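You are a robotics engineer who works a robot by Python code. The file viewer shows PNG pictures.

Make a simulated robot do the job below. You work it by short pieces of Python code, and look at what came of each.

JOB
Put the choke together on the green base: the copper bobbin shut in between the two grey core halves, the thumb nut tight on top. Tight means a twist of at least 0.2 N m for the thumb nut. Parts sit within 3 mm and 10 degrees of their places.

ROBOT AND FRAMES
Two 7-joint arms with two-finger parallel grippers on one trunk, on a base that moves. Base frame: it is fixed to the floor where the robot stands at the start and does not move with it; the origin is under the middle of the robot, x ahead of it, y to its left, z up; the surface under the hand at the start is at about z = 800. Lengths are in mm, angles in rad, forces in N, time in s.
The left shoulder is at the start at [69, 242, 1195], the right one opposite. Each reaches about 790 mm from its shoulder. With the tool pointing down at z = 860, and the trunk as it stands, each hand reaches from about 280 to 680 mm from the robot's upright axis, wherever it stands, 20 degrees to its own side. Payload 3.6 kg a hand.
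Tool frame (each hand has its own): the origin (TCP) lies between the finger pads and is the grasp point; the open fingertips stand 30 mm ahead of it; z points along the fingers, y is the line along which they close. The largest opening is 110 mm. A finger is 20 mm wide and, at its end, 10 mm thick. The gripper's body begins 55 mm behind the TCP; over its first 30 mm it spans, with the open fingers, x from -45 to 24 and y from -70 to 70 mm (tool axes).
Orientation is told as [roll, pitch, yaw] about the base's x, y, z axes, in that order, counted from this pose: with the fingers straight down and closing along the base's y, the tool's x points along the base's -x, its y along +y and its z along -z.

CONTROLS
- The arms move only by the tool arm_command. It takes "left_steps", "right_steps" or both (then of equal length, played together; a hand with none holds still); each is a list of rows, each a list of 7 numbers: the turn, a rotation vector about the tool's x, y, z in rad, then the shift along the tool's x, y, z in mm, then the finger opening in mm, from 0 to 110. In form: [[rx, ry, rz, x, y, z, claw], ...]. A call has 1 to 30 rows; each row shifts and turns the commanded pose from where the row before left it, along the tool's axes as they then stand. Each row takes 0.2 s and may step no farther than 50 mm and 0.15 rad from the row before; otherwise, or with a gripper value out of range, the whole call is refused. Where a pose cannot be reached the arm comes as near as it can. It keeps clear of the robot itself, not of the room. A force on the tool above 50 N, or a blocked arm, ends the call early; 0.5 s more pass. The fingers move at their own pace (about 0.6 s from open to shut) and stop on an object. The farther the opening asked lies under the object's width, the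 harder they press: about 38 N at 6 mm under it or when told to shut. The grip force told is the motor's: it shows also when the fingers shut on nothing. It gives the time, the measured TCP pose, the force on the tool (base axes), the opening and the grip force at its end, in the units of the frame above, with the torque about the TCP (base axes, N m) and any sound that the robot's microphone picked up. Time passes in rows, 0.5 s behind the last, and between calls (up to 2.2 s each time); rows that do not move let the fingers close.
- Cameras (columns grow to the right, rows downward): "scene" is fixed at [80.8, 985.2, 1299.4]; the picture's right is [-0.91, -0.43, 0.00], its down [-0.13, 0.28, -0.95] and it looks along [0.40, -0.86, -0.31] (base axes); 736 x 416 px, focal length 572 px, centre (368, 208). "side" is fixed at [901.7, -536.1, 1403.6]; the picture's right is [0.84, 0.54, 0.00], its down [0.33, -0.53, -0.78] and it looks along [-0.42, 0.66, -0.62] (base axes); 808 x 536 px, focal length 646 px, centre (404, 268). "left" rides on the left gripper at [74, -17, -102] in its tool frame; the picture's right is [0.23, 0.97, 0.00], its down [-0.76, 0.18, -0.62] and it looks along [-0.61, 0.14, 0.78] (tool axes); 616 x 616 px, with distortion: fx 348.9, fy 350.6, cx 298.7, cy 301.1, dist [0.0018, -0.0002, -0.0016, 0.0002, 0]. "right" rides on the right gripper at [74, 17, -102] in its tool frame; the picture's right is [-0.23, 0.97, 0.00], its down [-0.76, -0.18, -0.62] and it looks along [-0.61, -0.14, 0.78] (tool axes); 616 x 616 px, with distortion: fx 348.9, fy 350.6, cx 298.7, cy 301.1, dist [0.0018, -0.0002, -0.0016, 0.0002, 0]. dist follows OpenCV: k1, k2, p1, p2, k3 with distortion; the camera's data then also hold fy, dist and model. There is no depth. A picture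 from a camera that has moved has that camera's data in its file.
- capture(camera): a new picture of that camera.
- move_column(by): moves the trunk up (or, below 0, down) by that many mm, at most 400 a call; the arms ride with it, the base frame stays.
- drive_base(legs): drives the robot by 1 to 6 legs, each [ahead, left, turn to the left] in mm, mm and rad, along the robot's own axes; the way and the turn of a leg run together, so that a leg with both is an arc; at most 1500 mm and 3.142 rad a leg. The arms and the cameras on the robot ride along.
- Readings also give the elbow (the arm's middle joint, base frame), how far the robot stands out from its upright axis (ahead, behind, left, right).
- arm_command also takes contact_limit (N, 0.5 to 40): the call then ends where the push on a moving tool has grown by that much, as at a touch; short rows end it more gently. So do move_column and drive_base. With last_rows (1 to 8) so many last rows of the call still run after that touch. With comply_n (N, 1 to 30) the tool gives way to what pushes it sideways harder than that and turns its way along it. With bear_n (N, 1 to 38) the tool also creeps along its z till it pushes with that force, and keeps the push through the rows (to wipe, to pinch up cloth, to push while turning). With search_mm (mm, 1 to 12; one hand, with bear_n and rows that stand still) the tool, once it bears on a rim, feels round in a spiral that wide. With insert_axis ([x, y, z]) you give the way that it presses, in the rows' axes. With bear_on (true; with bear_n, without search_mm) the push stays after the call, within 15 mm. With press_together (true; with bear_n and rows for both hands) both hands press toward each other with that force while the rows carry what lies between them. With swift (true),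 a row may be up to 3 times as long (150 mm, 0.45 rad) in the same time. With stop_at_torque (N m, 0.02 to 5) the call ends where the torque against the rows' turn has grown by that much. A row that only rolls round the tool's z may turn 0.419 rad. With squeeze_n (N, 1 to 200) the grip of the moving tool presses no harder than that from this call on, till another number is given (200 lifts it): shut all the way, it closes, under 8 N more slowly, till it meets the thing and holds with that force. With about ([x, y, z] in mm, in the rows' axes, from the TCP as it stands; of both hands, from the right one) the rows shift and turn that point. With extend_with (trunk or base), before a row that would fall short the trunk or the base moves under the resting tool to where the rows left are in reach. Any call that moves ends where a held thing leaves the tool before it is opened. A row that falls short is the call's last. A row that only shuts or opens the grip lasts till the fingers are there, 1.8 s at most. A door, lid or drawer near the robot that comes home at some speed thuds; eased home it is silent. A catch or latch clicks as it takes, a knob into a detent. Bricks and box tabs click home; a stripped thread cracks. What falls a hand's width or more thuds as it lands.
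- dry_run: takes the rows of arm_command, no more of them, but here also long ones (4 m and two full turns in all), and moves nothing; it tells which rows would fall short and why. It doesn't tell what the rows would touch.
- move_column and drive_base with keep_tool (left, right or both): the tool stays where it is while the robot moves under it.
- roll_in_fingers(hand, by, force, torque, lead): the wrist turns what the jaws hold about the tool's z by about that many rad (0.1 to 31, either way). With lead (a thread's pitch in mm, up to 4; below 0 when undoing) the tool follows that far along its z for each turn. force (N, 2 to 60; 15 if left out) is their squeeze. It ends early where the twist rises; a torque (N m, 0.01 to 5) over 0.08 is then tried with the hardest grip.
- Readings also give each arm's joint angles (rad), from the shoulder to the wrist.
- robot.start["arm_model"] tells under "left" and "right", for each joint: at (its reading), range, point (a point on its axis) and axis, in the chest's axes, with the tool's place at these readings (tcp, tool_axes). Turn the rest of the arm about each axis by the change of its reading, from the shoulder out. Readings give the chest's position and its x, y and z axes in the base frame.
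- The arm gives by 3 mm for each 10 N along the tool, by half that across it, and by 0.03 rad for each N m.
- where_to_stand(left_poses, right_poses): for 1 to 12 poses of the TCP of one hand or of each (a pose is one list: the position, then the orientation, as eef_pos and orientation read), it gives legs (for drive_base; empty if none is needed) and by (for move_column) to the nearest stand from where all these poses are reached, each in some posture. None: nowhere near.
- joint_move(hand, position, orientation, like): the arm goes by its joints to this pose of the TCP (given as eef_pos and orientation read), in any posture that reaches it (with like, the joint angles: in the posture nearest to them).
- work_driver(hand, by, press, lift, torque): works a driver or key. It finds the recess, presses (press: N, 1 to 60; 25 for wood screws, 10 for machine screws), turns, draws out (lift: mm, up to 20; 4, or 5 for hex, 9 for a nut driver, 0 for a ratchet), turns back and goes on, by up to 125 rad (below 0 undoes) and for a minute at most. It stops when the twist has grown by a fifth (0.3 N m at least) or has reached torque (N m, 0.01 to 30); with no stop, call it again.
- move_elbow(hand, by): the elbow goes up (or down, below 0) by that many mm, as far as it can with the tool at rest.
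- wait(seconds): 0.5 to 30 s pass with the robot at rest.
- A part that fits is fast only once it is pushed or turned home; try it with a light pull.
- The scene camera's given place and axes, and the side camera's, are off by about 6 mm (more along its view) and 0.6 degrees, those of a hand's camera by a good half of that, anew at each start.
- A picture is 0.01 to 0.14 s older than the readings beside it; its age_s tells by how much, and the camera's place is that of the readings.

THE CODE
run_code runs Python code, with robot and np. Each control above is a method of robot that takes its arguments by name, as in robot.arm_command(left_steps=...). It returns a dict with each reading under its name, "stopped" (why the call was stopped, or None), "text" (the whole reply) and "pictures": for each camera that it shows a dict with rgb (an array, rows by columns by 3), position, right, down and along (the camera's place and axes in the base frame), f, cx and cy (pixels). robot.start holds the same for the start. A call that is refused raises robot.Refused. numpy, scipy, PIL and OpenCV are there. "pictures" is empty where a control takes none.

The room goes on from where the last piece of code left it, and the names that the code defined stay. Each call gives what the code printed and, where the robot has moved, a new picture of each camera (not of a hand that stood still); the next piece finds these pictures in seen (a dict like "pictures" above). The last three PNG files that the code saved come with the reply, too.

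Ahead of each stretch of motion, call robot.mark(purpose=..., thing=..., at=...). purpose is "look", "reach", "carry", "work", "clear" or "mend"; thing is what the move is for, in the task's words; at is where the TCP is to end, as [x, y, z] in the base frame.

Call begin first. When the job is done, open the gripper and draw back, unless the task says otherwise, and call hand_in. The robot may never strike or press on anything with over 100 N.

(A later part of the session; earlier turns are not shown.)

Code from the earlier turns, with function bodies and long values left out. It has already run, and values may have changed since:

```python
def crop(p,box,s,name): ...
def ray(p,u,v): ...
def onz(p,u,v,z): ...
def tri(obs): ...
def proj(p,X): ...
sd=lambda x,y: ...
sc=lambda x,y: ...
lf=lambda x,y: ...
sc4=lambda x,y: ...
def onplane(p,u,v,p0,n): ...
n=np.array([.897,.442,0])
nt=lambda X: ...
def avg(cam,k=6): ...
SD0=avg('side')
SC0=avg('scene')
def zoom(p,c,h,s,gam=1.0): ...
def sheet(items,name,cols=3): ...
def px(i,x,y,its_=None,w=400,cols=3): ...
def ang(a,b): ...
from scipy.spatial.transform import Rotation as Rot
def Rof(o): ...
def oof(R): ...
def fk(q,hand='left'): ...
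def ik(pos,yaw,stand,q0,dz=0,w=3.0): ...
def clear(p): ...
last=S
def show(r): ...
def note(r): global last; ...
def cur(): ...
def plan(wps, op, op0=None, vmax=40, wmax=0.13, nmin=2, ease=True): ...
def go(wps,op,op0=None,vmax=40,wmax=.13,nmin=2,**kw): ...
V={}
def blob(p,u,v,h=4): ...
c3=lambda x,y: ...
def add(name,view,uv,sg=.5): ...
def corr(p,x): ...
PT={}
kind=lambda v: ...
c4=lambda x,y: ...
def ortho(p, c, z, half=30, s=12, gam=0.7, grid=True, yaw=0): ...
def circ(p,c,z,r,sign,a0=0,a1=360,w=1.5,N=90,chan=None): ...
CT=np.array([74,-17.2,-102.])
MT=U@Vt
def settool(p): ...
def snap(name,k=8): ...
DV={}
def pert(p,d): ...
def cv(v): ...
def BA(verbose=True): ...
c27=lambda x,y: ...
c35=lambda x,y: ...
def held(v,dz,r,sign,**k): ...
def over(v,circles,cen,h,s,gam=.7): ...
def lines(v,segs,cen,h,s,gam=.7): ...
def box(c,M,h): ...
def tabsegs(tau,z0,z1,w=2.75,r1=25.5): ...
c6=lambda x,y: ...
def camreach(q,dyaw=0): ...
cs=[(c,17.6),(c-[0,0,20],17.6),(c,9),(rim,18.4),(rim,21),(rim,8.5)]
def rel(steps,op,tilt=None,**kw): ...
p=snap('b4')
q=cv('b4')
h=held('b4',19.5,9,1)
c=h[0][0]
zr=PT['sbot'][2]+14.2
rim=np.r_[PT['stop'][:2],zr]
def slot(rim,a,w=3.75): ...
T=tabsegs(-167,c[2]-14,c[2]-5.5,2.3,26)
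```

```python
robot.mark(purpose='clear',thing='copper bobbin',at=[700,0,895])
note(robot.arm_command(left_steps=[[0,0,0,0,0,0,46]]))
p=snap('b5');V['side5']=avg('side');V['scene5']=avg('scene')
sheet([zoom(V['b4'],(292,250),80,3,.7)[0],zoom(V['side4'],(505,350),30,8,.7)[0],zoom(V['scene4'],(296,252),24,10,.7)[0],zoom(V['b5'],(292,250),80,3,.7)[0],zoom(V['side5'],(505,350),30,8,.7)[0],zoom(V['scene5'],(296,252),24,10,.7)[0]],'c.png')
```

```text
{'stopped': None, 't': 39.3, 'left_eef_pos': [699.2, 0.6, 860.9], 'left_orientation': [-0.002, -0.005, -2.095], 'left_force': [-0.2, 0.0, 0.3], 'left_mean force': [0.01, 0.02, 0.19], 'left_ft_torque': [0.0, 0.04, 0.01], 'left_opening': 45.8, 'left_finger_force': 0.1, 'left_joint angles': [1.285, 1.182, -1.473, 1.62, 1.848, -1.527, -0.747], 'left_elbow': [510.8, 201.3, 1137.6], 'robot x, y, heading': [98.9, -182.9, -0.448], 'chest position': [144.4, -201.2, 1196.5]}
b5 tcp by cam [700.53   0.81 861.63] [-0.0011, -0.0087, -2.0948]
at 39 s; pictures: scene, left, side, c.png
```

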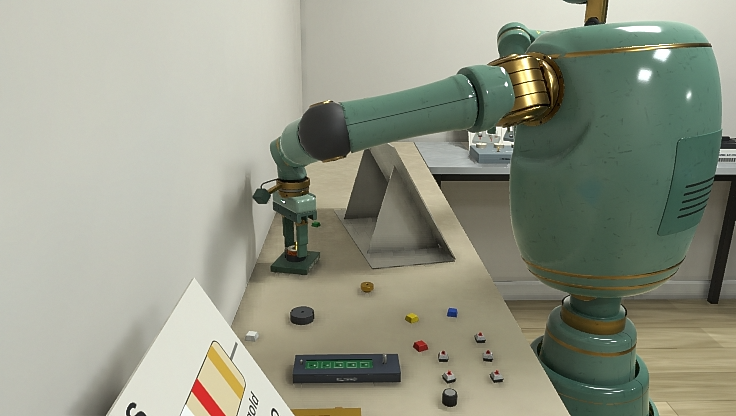

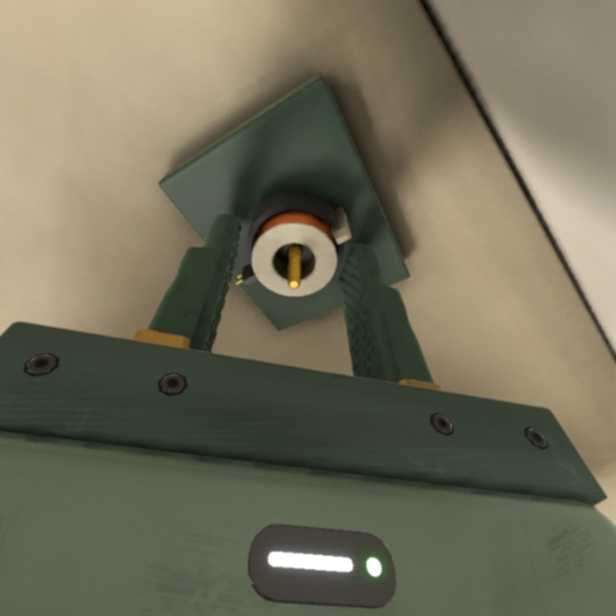

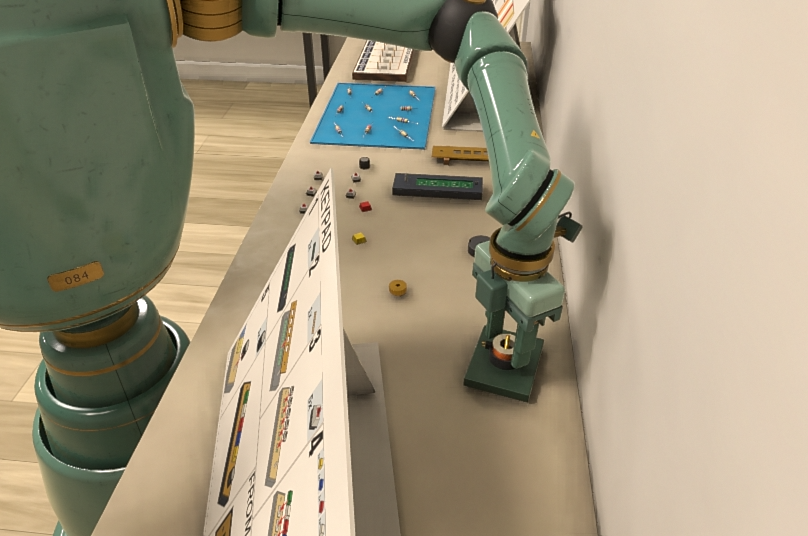

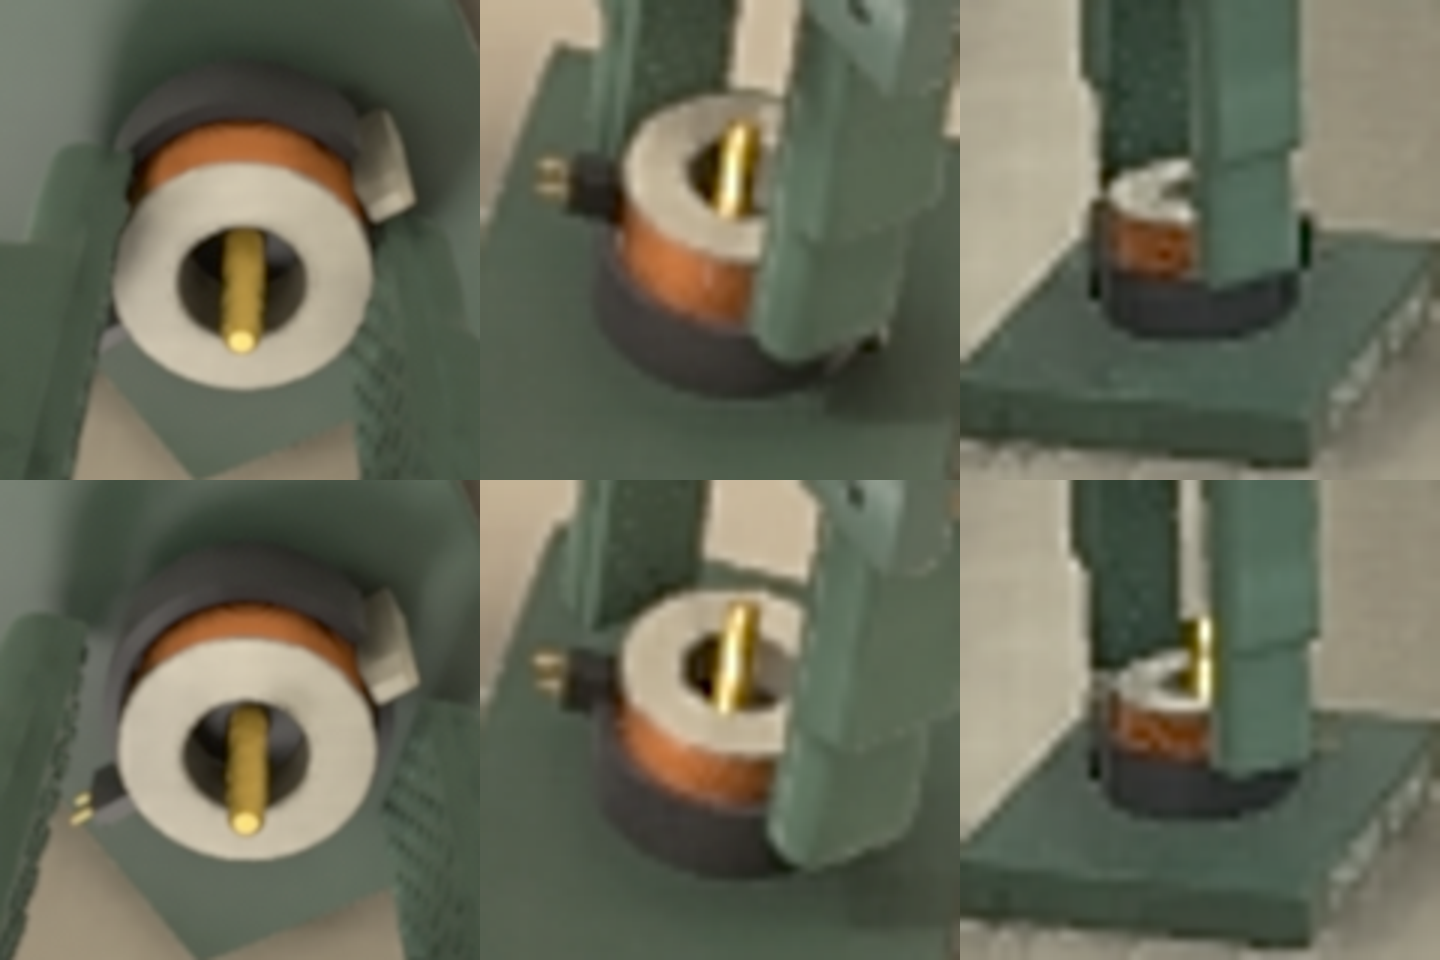

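```python
DV['b5']=DV['b4'].copy();q=cv('b5')
for z in(838,839,840):print(circ(q,PT['stop'],z,9,1),circ(cv('side5'),PT['stop'],z,17.7,-1,a0=120,a1=300,chan=[0,0,1]))
robot.mark(purpose='reach',thing='upper grey core half',at=[563,202.3,831])
p0=cur()[0]
rows=plan([[p0[0],p0[1],884,-119],[690,14,903,-100],[600,160,900,-15],[563.1,202.3,864,13.7]],56,vmax=24,wmax=.14)
for i,r_ in enumerate(rows): r_[6]=46 if i<5 else 56
print(len(rows));note(robot.arm_command(left_steps=rows))
p=snap('u0');q=cv('u0');V['side6']=avg('side');V['scene6']=avg('scene')
u=PT['up'];c=circ(q,u,u[2],2.7,1,w=2);print(c,circ(q,u,u[2],20.9,1,a0=-50,a1=100,w=2))
sheet([ortho(q,c[0],u[2],24,10,yaw=13.7),zoom(V['side6'],(505,350),30,8,.7)[0],zoom(V['scene6'],(296,252),24,10,.7)[0]],'c.png')
```

```text
(array([699.8 ,  -0.53, 838.  ]), 9.06, 0.08, 87) (array([699.42,   1.37, 838.  ]), 17.67, 0.21, 90)
(array([700.  ,   0.08, 839.  ]), 8.99, 0.08, 87) (array([699.72,   0.4 , 839.  ]), 17.62, 0.21, 90)
(array([700.2 ,   0.69, 840.  ]), 8.92, 0.08, 87) (array([700.02,  -0.56, 840.  ]), 17.54, 0.21, 90)
22
{'stopped': None, 't': 44.5, 'left_eef_pos': [564.1, 203.6, 862.9], 'left_orientation': [-0.005, 0.002, 0.238], 'left_force': [0.4, -0.4, 0.4], 'left_ft_torque': [-0.02, 0.02, 0.02], 'left_opening': 56.0, 'left_finger_force': 0.1, 'left_joint angles': [1.192, 1.854, -1.677, 1.96, 1.775, -1.121, 1.117], 'left_elbow': [353.1, 309.8, 1222.4], 'robot x, y, heading': [98.8, -182.9, -0.448], 'chest position': [144.4, -201.3, 1196.8]}
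u0 tcp by cam [565.9  203.05 862.52] [-0.0065, 0.0022, 0.2378]
(array([563.5 , 200.98, 813.81]), 2.68, 0.01, 90) (array([563.5 , 200.94, 813.81]), 21.34, 0.01, 68)
at 45 s; pictures: scene, left, side, c.png
```

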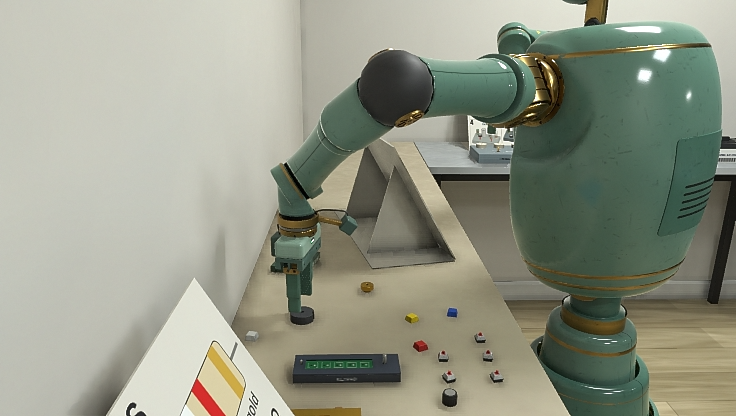

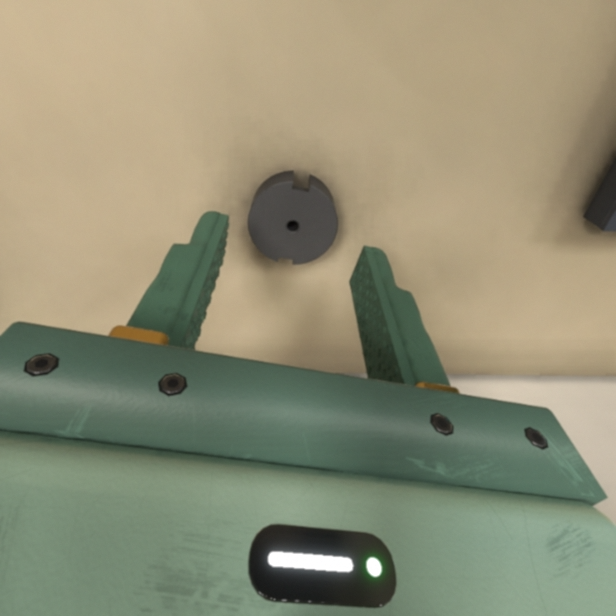

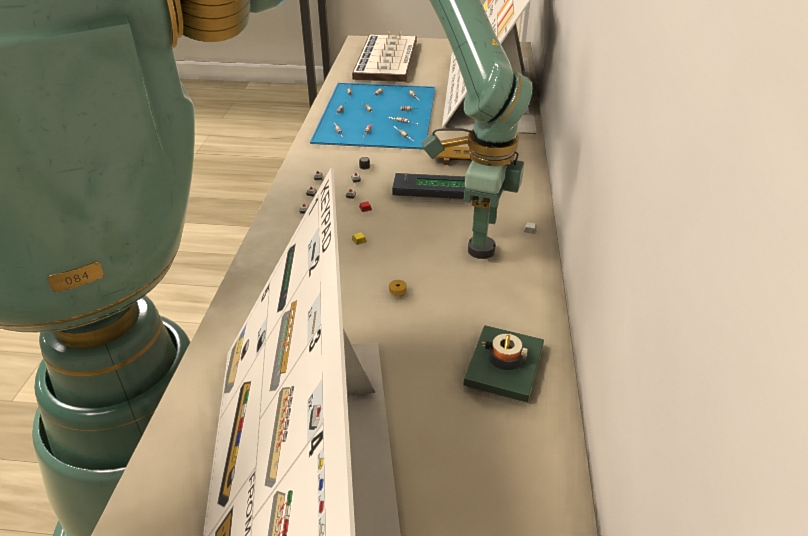

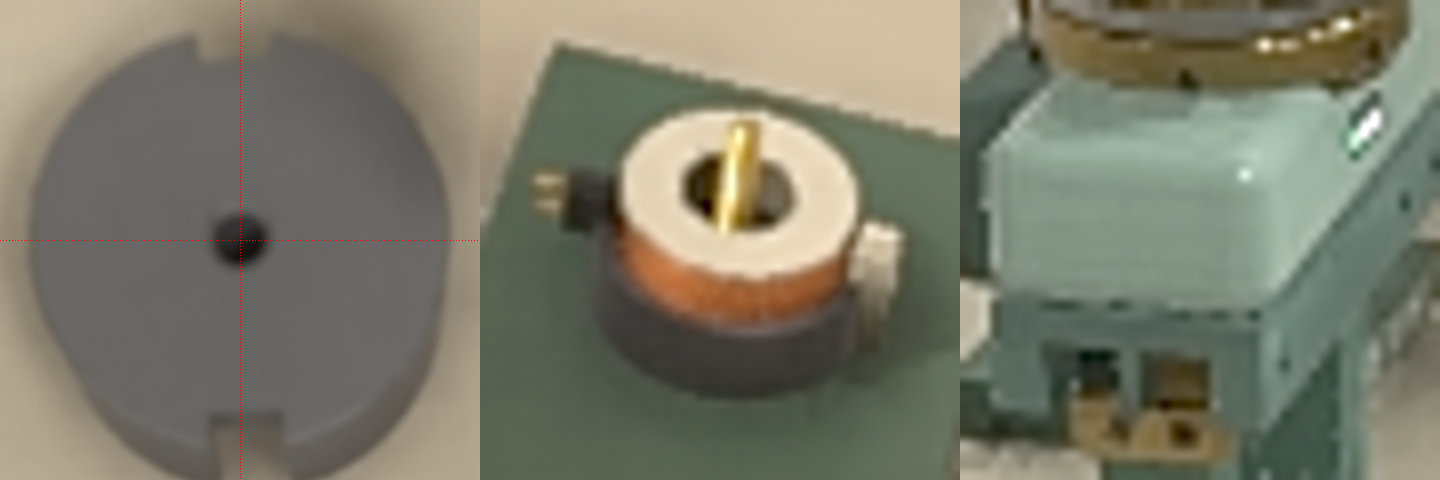

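```python
tg=cur()[0]+np.r_[c[0][:2],831.3]-q['tcp']
go([[*(tg+[0,0,14]),15.8],[*tg,15.8]],53,vmax=14)
p=snap('u1');q=cv('u1');c=circ(q,c[0],u[2],20.9,1,a0=-60,a1=100,w=2.5);c=circ(q,c[0],u[2],2.7,1,w=2);e=q['R'].T@(c[0]-q['tcp']);print(c,e)
if np.abs(e[:2]).max()<3.5 and 16<e[2]<21:
    note(robot.arm_command(left_steps=[[0,0,0,e[0]*.8,e[1]*.8,max(0,e[2]-17.3),48],[0,0,0,0,0,0,0],[0,0,0,0,0,0,0]]))
    p=snap('u2')
    if 39<last['left_opening']<43:
        robot.mark(purpose='carry',thing='upper grey core half',at=[700,-.3,861])
        p0=cur()[0]
        a=plan([[p0[0],p0[1],848,15.8],[590,160,885,15],[680,30,897,13],[700.1,-.3,895,12.5]],0,vmax=22)
        a=[[x*.35 for x in a[0]],[x*.65 for x in a[0]]]+a[1:]
        note(robot.arm_command(left_steps=a))
        p=snap('u3');V['side7']=avg('side');V['scene7']=avg('scene')
        crop(p,(120,0,480,330),3.5,'a.png')
        sheet([zoom(V['u2'],(292,260),80,4,.7)[0],zoom(V['u3'],(292,260),80,4,.7)[0]],'c.png',2)
```

```text
{'stopped': None, 't': 45.8, 'left_eef_pos': [562.6, 200.1, 832.0], 'left_orientation': [0.002, 0.002, 0.275], 'left_force': [-0.1, -0.3, 0.1], 'left_ft_torque': [0.02, 0.0, 0.01], 'left_opening': 53.0, 'left_finger_force': 0.1, 'left_joint angles': [1.154, 1.791, -1.733, 1.922, 1.696, -1.019, 1.168], 'left_elbow': [367.4, 304.1, 1213.2], 'robot x, y, heading': [98.8, -182.9, -0.448], 'chest position': [144.5, -201.2, 1196.8]}
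u1 tcp by cam [561.16 200.54 831.94] [0.0009, 0.0051, 0.274]
(array([561.75, 201.8 , 813.81]), 2.72, 0.1, 90) [-1.    1.04 18.13]
{'stopped': None, 't': 46.7, 'left_eef_pos': [562.9, 200.7, 831.6], 'left_orientation': [0.004, 0.004, 0.275], 'left_force': [-1.2, 0.2, 2.4], 'left_mean force': [-0.62, -0.18, 1.49], 'left_ft_torque': [0.07, 0.04, 0.0], 'left_opening': 40.8, 'left_finger_force': 38.0, 'left_joint angles': [1.152, 1.789, -1.731, 1.916, 1.7, -1.023, 1.166], 'left_elbow': [371.7, 304.2, 1212.0], 'robot x, y, heading': [98.8, -182.9, -0.448], 'chest position': [144.3, -201.3, 1196.8]}
u2 tcp by cam [562.09 200.6  832.32] [0.003, 0.0045, 0.2733]
{'stopped': None, 't': 50.6, 'left_eef_pos': [699.6, 0.1, 894.6], 'left_orientation': [-0.005, -0.005, 0.216], 'left_force': [-0.5, 0.2, 0.2], 'left_ft_torque': [0.02, 0.01, -0.02], 'left_opening': 40.8, 'left_finger_force': 38.1, 'left_joint angles': [1.358, 1.215, -1.473, 1.676, 1.902, -1.609, 1.616], 'left_elbow': [504.9, 207.9, 1150.3], 'robot x, y, heading': [98.8, -182.9, -0.448], 'chest position': [144.0, -201.3, 1197.0]}
u3 tcp by cam [698.96   0.01 895.46] [-0.0032, -0.0043, 0.2171]
at 51 s; pictures: scene, left, side, a.png, c.png
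```

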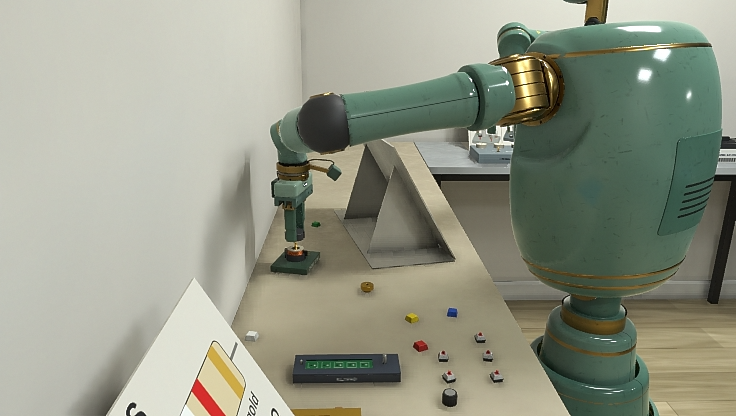

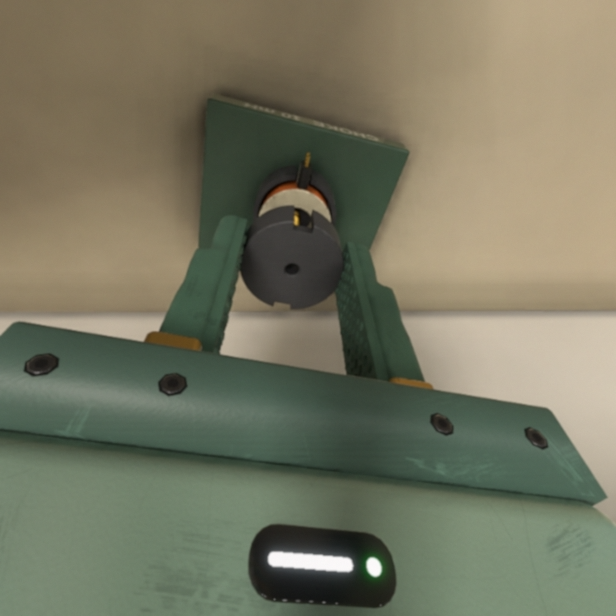

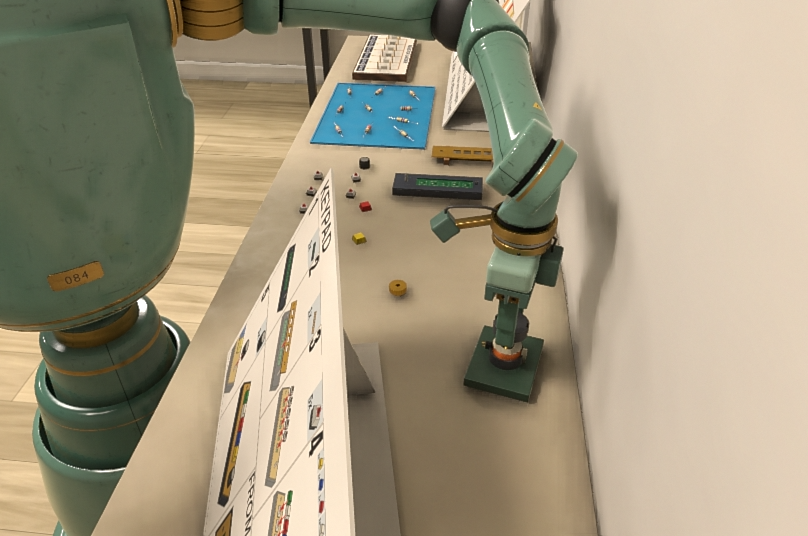

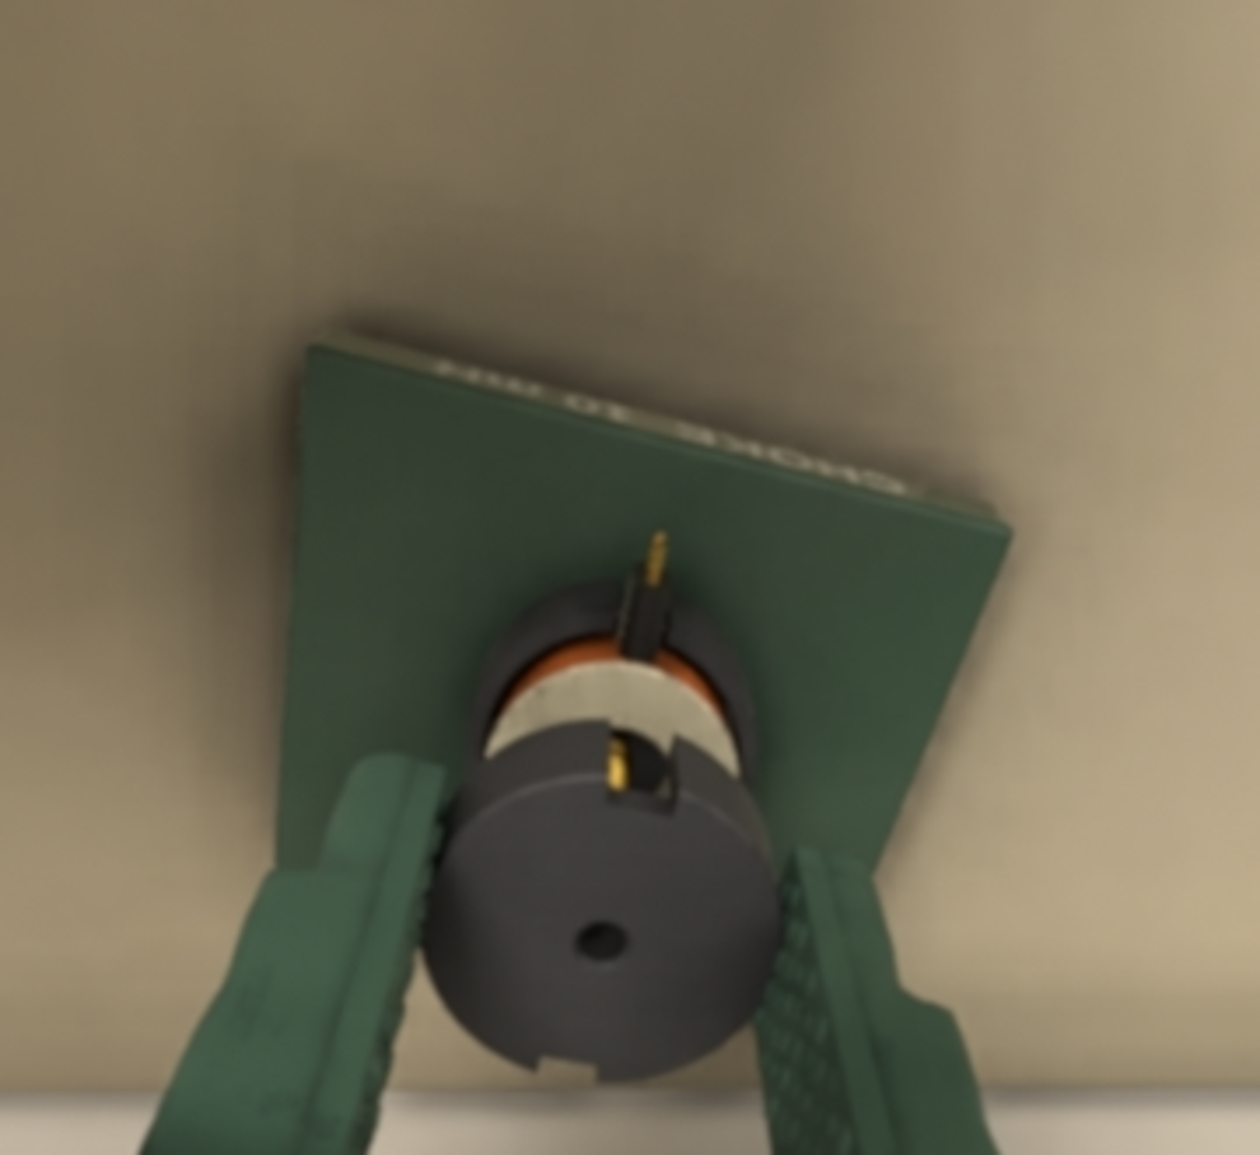

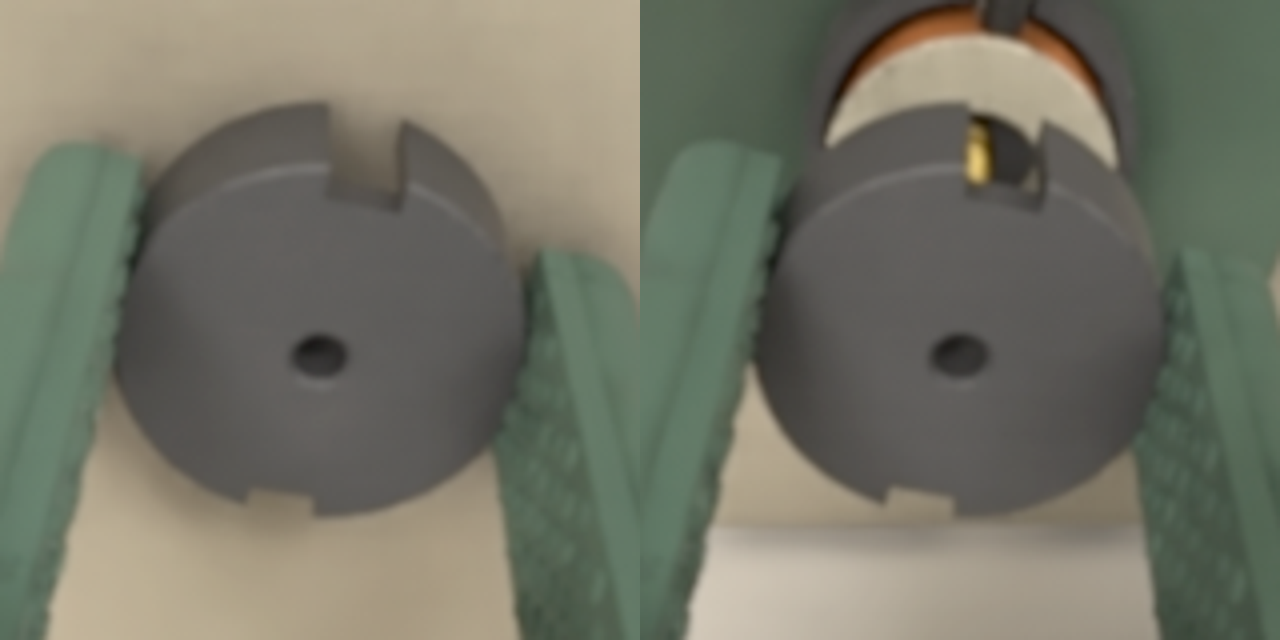

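```python
for nm,a in [('c4',(307,344)),('c1',(1013,532))]: add(nm,'u3',c35(*a),.5)
add('up','u0',blob(V['u0'],292,226,10),.3);add('up','u1',proj(cv('u1'),c[0])[0],.3)
BA(False);q=cv('u3');print(DV['u3'],PT['stop'],PT['up'],cv('u1')['tcp'])
for dz in(17,17.5,18,18.5):
    print(dz,held('u3',dz,2.7,1),held('u3',dz,21,1,a0=-50,a1=80)[0], held('s1',dz,21,1,a0=-50,a1=80)[0][1],held('s1',dz,2.7,1)[1])
c=held('u3',17.7,2.7,1)[0][0]
bt=circ(q,PT['stop'],839.2,17.7,-1,a0=130,a1=260,chan=[0,0,1]);print('bobbin',bt,'offset',PT['stop']-c,oof(q['R']).round(4).tolist())
cs=[(c,21),(c-[0,0,14.3],21),(PT['stop'],2.5),(np.r_[PT['stop'][:2],839.2],17.6)]
u=PT['up']
sheet([over('side7',cs,(507,335),30,8),over('u3',cs,(292,245),80,3),over('u1',[(u,21),(u-[0,0,14.3],21)],(292,245),80,3),over('scene7',cs,(296,243),24,10),ortho(q,PT['stop'],833.7,40,6,yaw=12.5),ortho(q,c,c[2],24,10,yaw=12.5)],'c.png',3)
```

```text
[ 0.89  0.2  -0.18  0.   -0.    0.  ] [699.98  -0.29 853.41] [563.02 201.86 813.62] [562.06 200.39 832.3 ]
17 ((array([700.36,   0.06, 878.28]), 2.72, 0.11, 90), array([-0.39, -0.21, 17.  ])) (array([700.98,   0.05, 878.28]), 20.74, 0.01, 76) 21.16 [ 0.88 -0.15 17.  ]
17.5 ((array([700.67,   0.2 , 877.78]), 2.74, 0.12, 90), array([-0.71, -0.14, 17.5 ])) (array([701.31,   0.19, 877.78]), 20.79, 0.01, 76) 21.25 [ 0.56 -0.09 17.5 ]
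18 ((array([700.98,   0.34, 877.28]), 2.74, 0.09, 90), array([-1.04, -0.07, 18.01])) (array([701.61,   0.3 , 877.28]), 20.9, 0.0, 76) 21.34 [ 0.25 -0.03 18.  ]
18.5 ((array([701.28,   0.46, 876.78]), 2.76, 0.09, 90), array([-1.36, -0.01, 18.51])) (array([701.88,   0.44, 876.78]), 21.01, 0.01, 76) 21.41 [-0.07  0.03 18.5 ]
bobbin (array([700.27,   0.42, 839.2 ]), 18.05, 0.07, 90) offset [ -0.81  -0.55 -24.17] [-0.0032, -0.0051, 0.2173]
at 51 s; pictures: c.png
```

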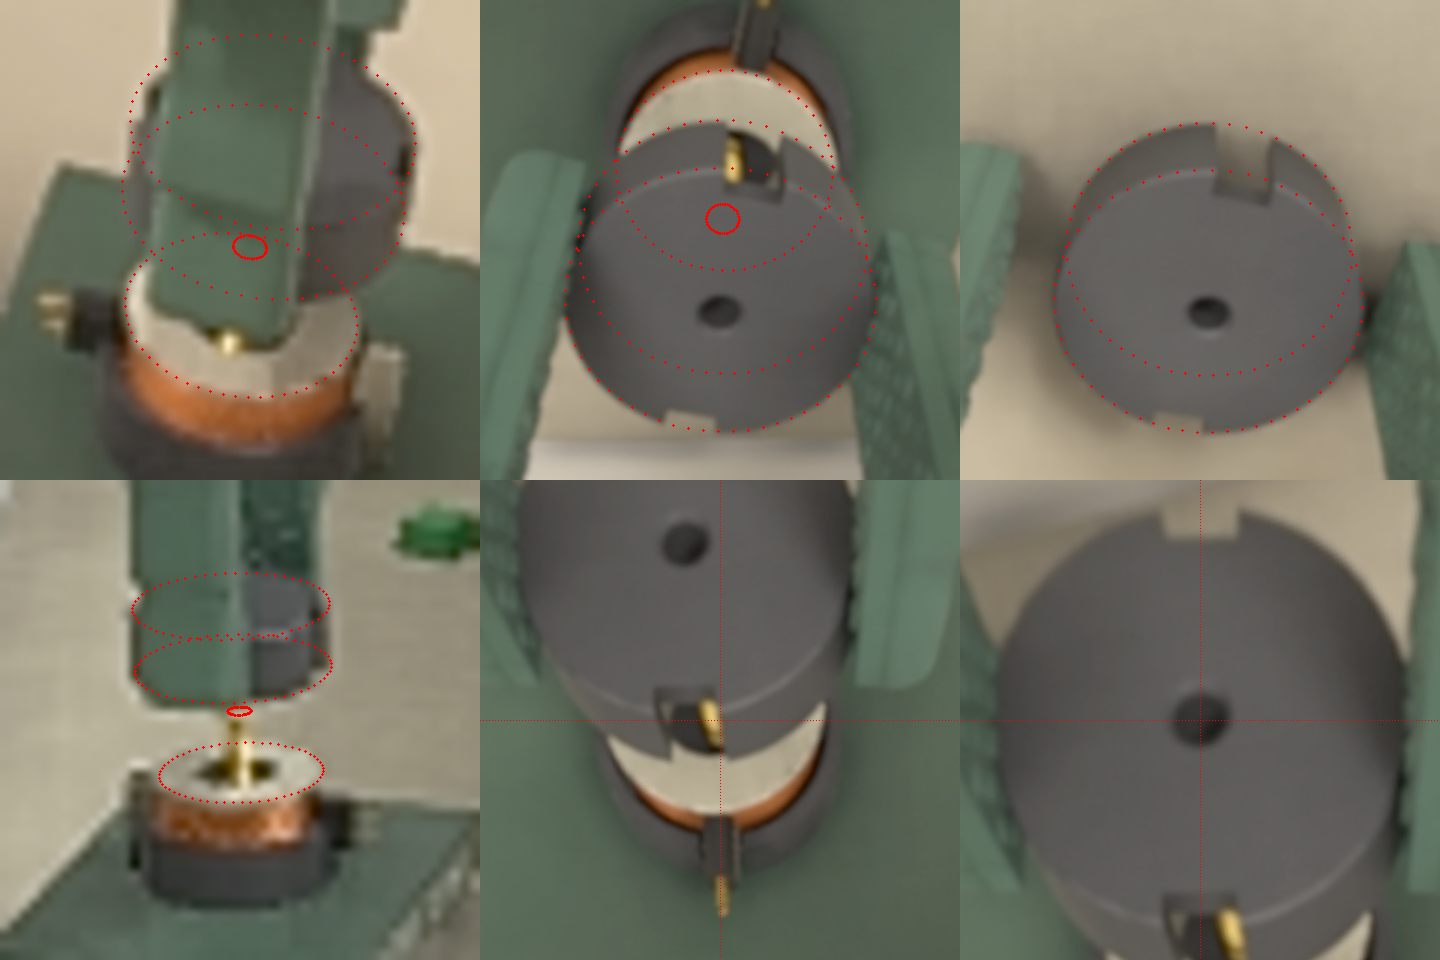

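```python
r=rel([[-.75,-.6,-3],[0,0,-3]]+[[0,0,-2]]*3+[[0,0,-3]]*4+[[0,0,-2]]*8,0,tilt=(.006,.008),contact_limit=5)
p=snap('u4');V['side8']=avg('side');V['scene8']=avg('scene')
crop(p,(120,0,480,330),3.5,'a.png')
sheet([zoom(V['side8'],(507,345),40,8,.7)[0],zoom(V['scene8'],(296,250),32,10,.7)[0]],'c.png',2)
```

```text
{'stopped': "stopped in row 16 (left hand): the force on the tool changed by as much as was asked; the commanded pose now lies on the row's line, as far along as the tool got", 't': 54.3, 'left_eef_pos': [699.9, -0.2, 861.5], 'left_orientation': [0.005, 0.002, 0.217], 'left_force': [0.3, -0.2, 1.4], 'left_ft_torque': [0.05, 0.02, -0.03], 'left_opening': 40.8, 'left_finger_force': 38.0, 'left_joint angles': [1.295, 1.178, -1.484, 1.627, 1.841, -1.536, 1.583], 'left_elbow': [509.2, 197.6, 1135.7], 'robot x, y, heading': [98.9, -182.9, -0.448], 'chest position': [143.7, -201.4, 1197.0]}
u4 tcp by cam [699.56  -0.2  862.35] [0.0057, -0.0007, 0.2154]
at 54 s; pictures: scene, left, side, a.png, c.png
```

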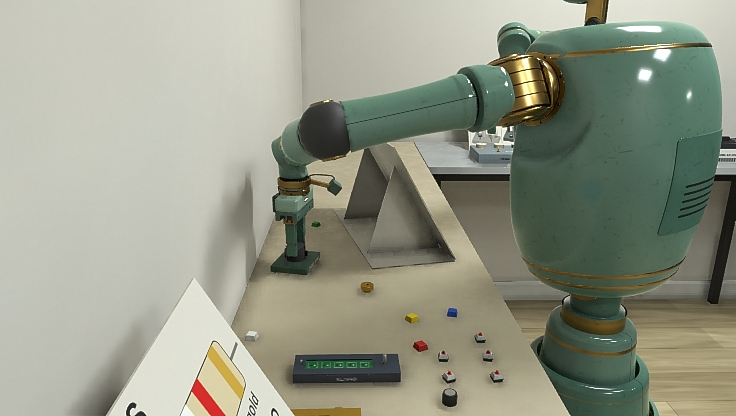

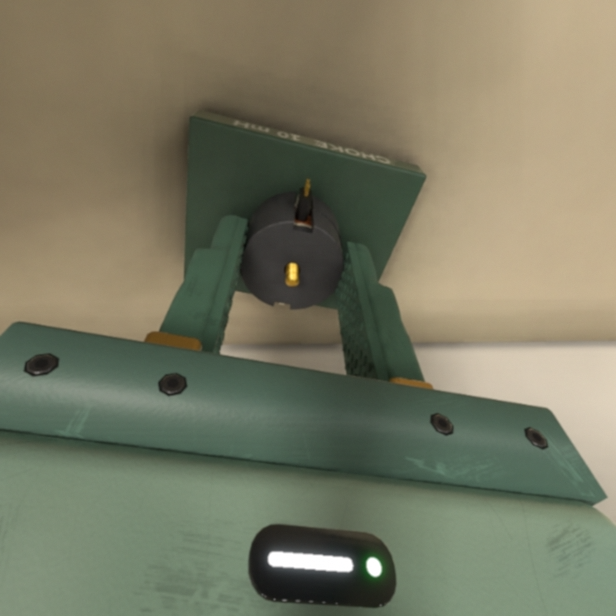

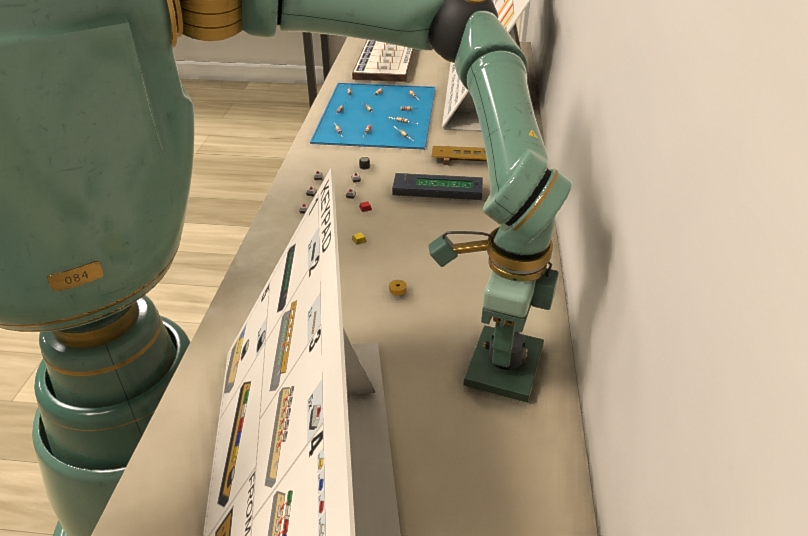

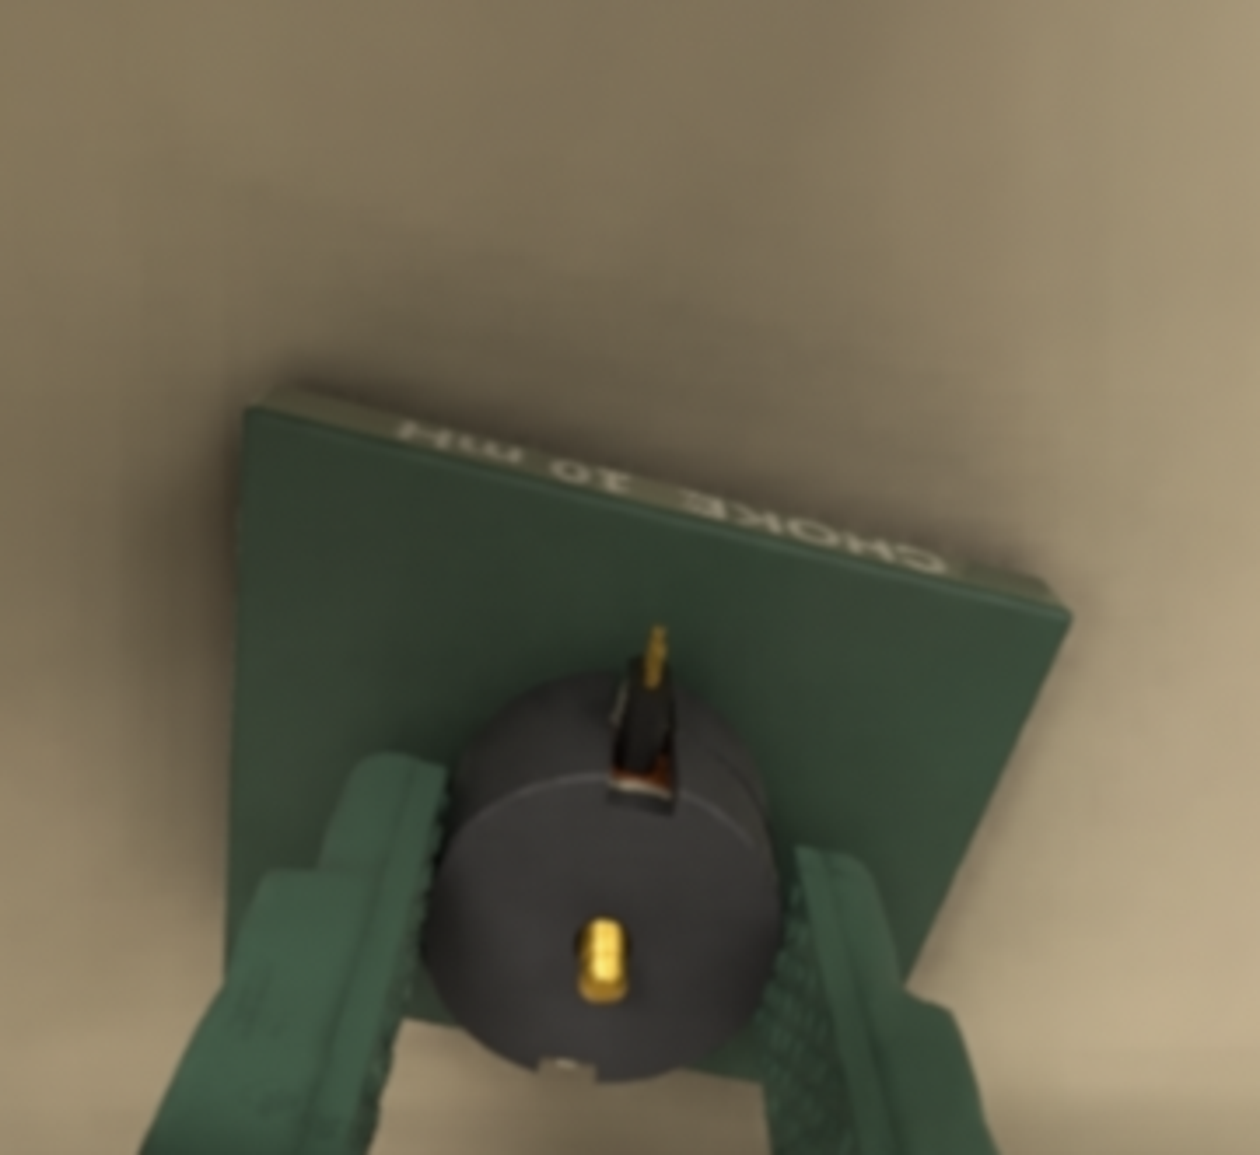

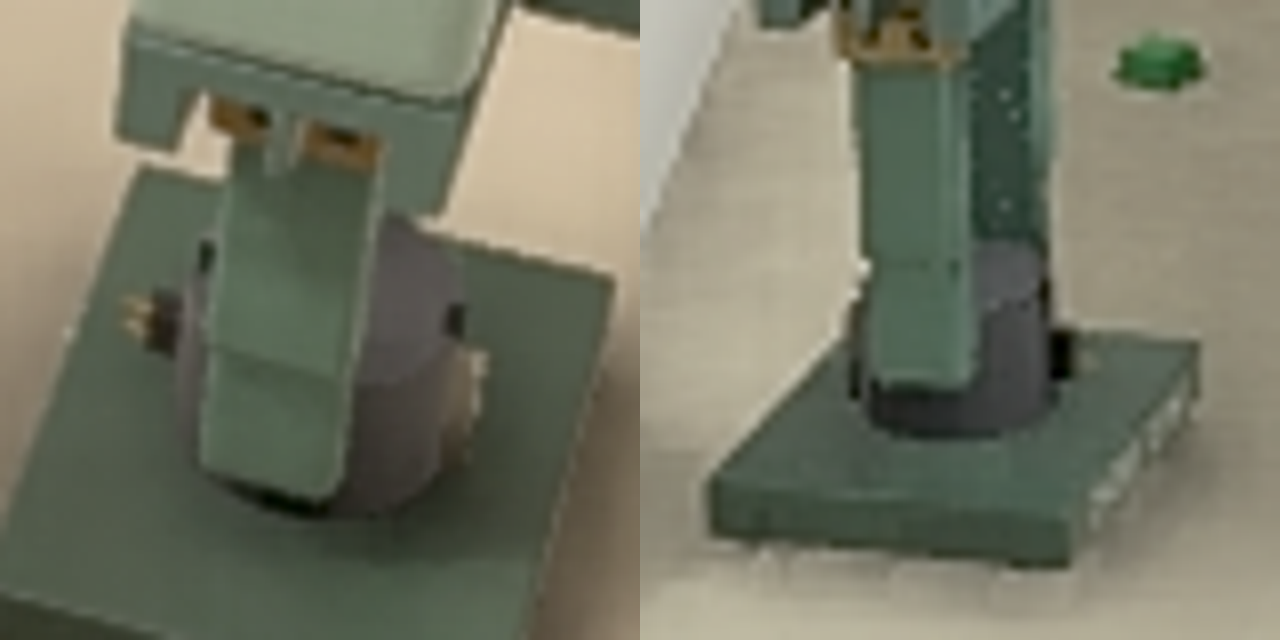

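```python
for nm,a in [('c4',(246,408)),('c1',(1072,618)),('stop',(603,985))]: add(nm,'u4',c35(*a),.6)
robot.mark(purpose='clear',thing='upper grey core half',at=[700,0,895])
note(robot.arm_command(left_steps=[[0,0,0,0,0,0,50]]))
robot.mark(purpose='reach',thing='thumb nut',at=[508,49,832])
p0=cur()[0]
rows=plan([[p0[0],p0[1],884,12.5],[685,6,900,14],[540,48,895,34],[508,48.9,862,40]],50,vmax=30)
for i,r_ in enumerate(rows): r_[6]=50 if i<6 else 42
note(robot.arm_command(left_steps=rows))
p=snap('n0');q=cv('n0');V['side9']=avg('side');V['scene9']=avg('scene')
u=PT['nut'];c=circ(q,u,u[2],12.5,-1,a0=-30,a1=130,w=2.5,chan=[1,0,-1]);print(c);c=circ(q,c[0],u[2],2.5,1,w=1.5);print(c)
sheet([zoom(p,(292,220),40,6,.8)[0],zoom(V['side9'],(505,350),30,8,.6)[0],zoom(V['scene9'],(296,252),24,10,.6)[0],ortho(q,c[0],u[2],20,12,yaw=40),zoom(SD0,(398,288),15,16,.8)[0],zoom(SC0,(367,287),12,20,.8)[0]],'c.png')
```

```text
{'stopped': None, 't': 54.9, 'left_eef_pos': [697.7, -0.0, 862.3], 'left_orientation': [0.007, 0.002, 0.217], 'left_force': [0.2, 0.2, -0.8], 'left_mean force': [0.41, -0.27, 0.34], 'left_ft_torque': [0.0, -0.01, 0.01], 'left_opening': 49.9, 'left_finger_force': 0.0, 'left_joint angles': [1.295, 1.178, -1.485, 1.625, 1.841, -1.536, 1.581], 'left_elbow': [510.7, 201.6, 1140.9], 'robot x, y, heading': [98.8, -182.9, -0.448], 'chest position': [143.9, -201.3, 1197.0]}
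{'stopped': None, 't': 57.5, 'left_eef_pos': [509.6, 46.9, 862.1], 'left_orientation': [-0.001, 0.001, 0.698], 'left_force': [0.2, 0.1, 0.0], 'left_ft_torque': [-0.01, 0.04, 0.0], 'left_opening': 41.8, 'left_finger_force': 0.1, 'left_joint angles': [1.119, 1.62, -1.6, 2.358, 1.494, -1.326, 2.36], 'left_elbow': [412.3, 287.6, 1187.1], 'robot x, y, heading': [98.9, -182.9, -0.448], 'chest position': [143.7, -201.3, 1197.0]}
n0 tcp by cam [508.86  47.25 861.52] [-0.0006, -0.0018, 0.699]
(array([508.21,  47.72, 812.8 ]), 12.53, 0.0, 90)
(array([507.89,  47.46, 812.8 ]), 2.86, 0.07, 90)
at 57 s; pictures: scene, left, side, c.png
```

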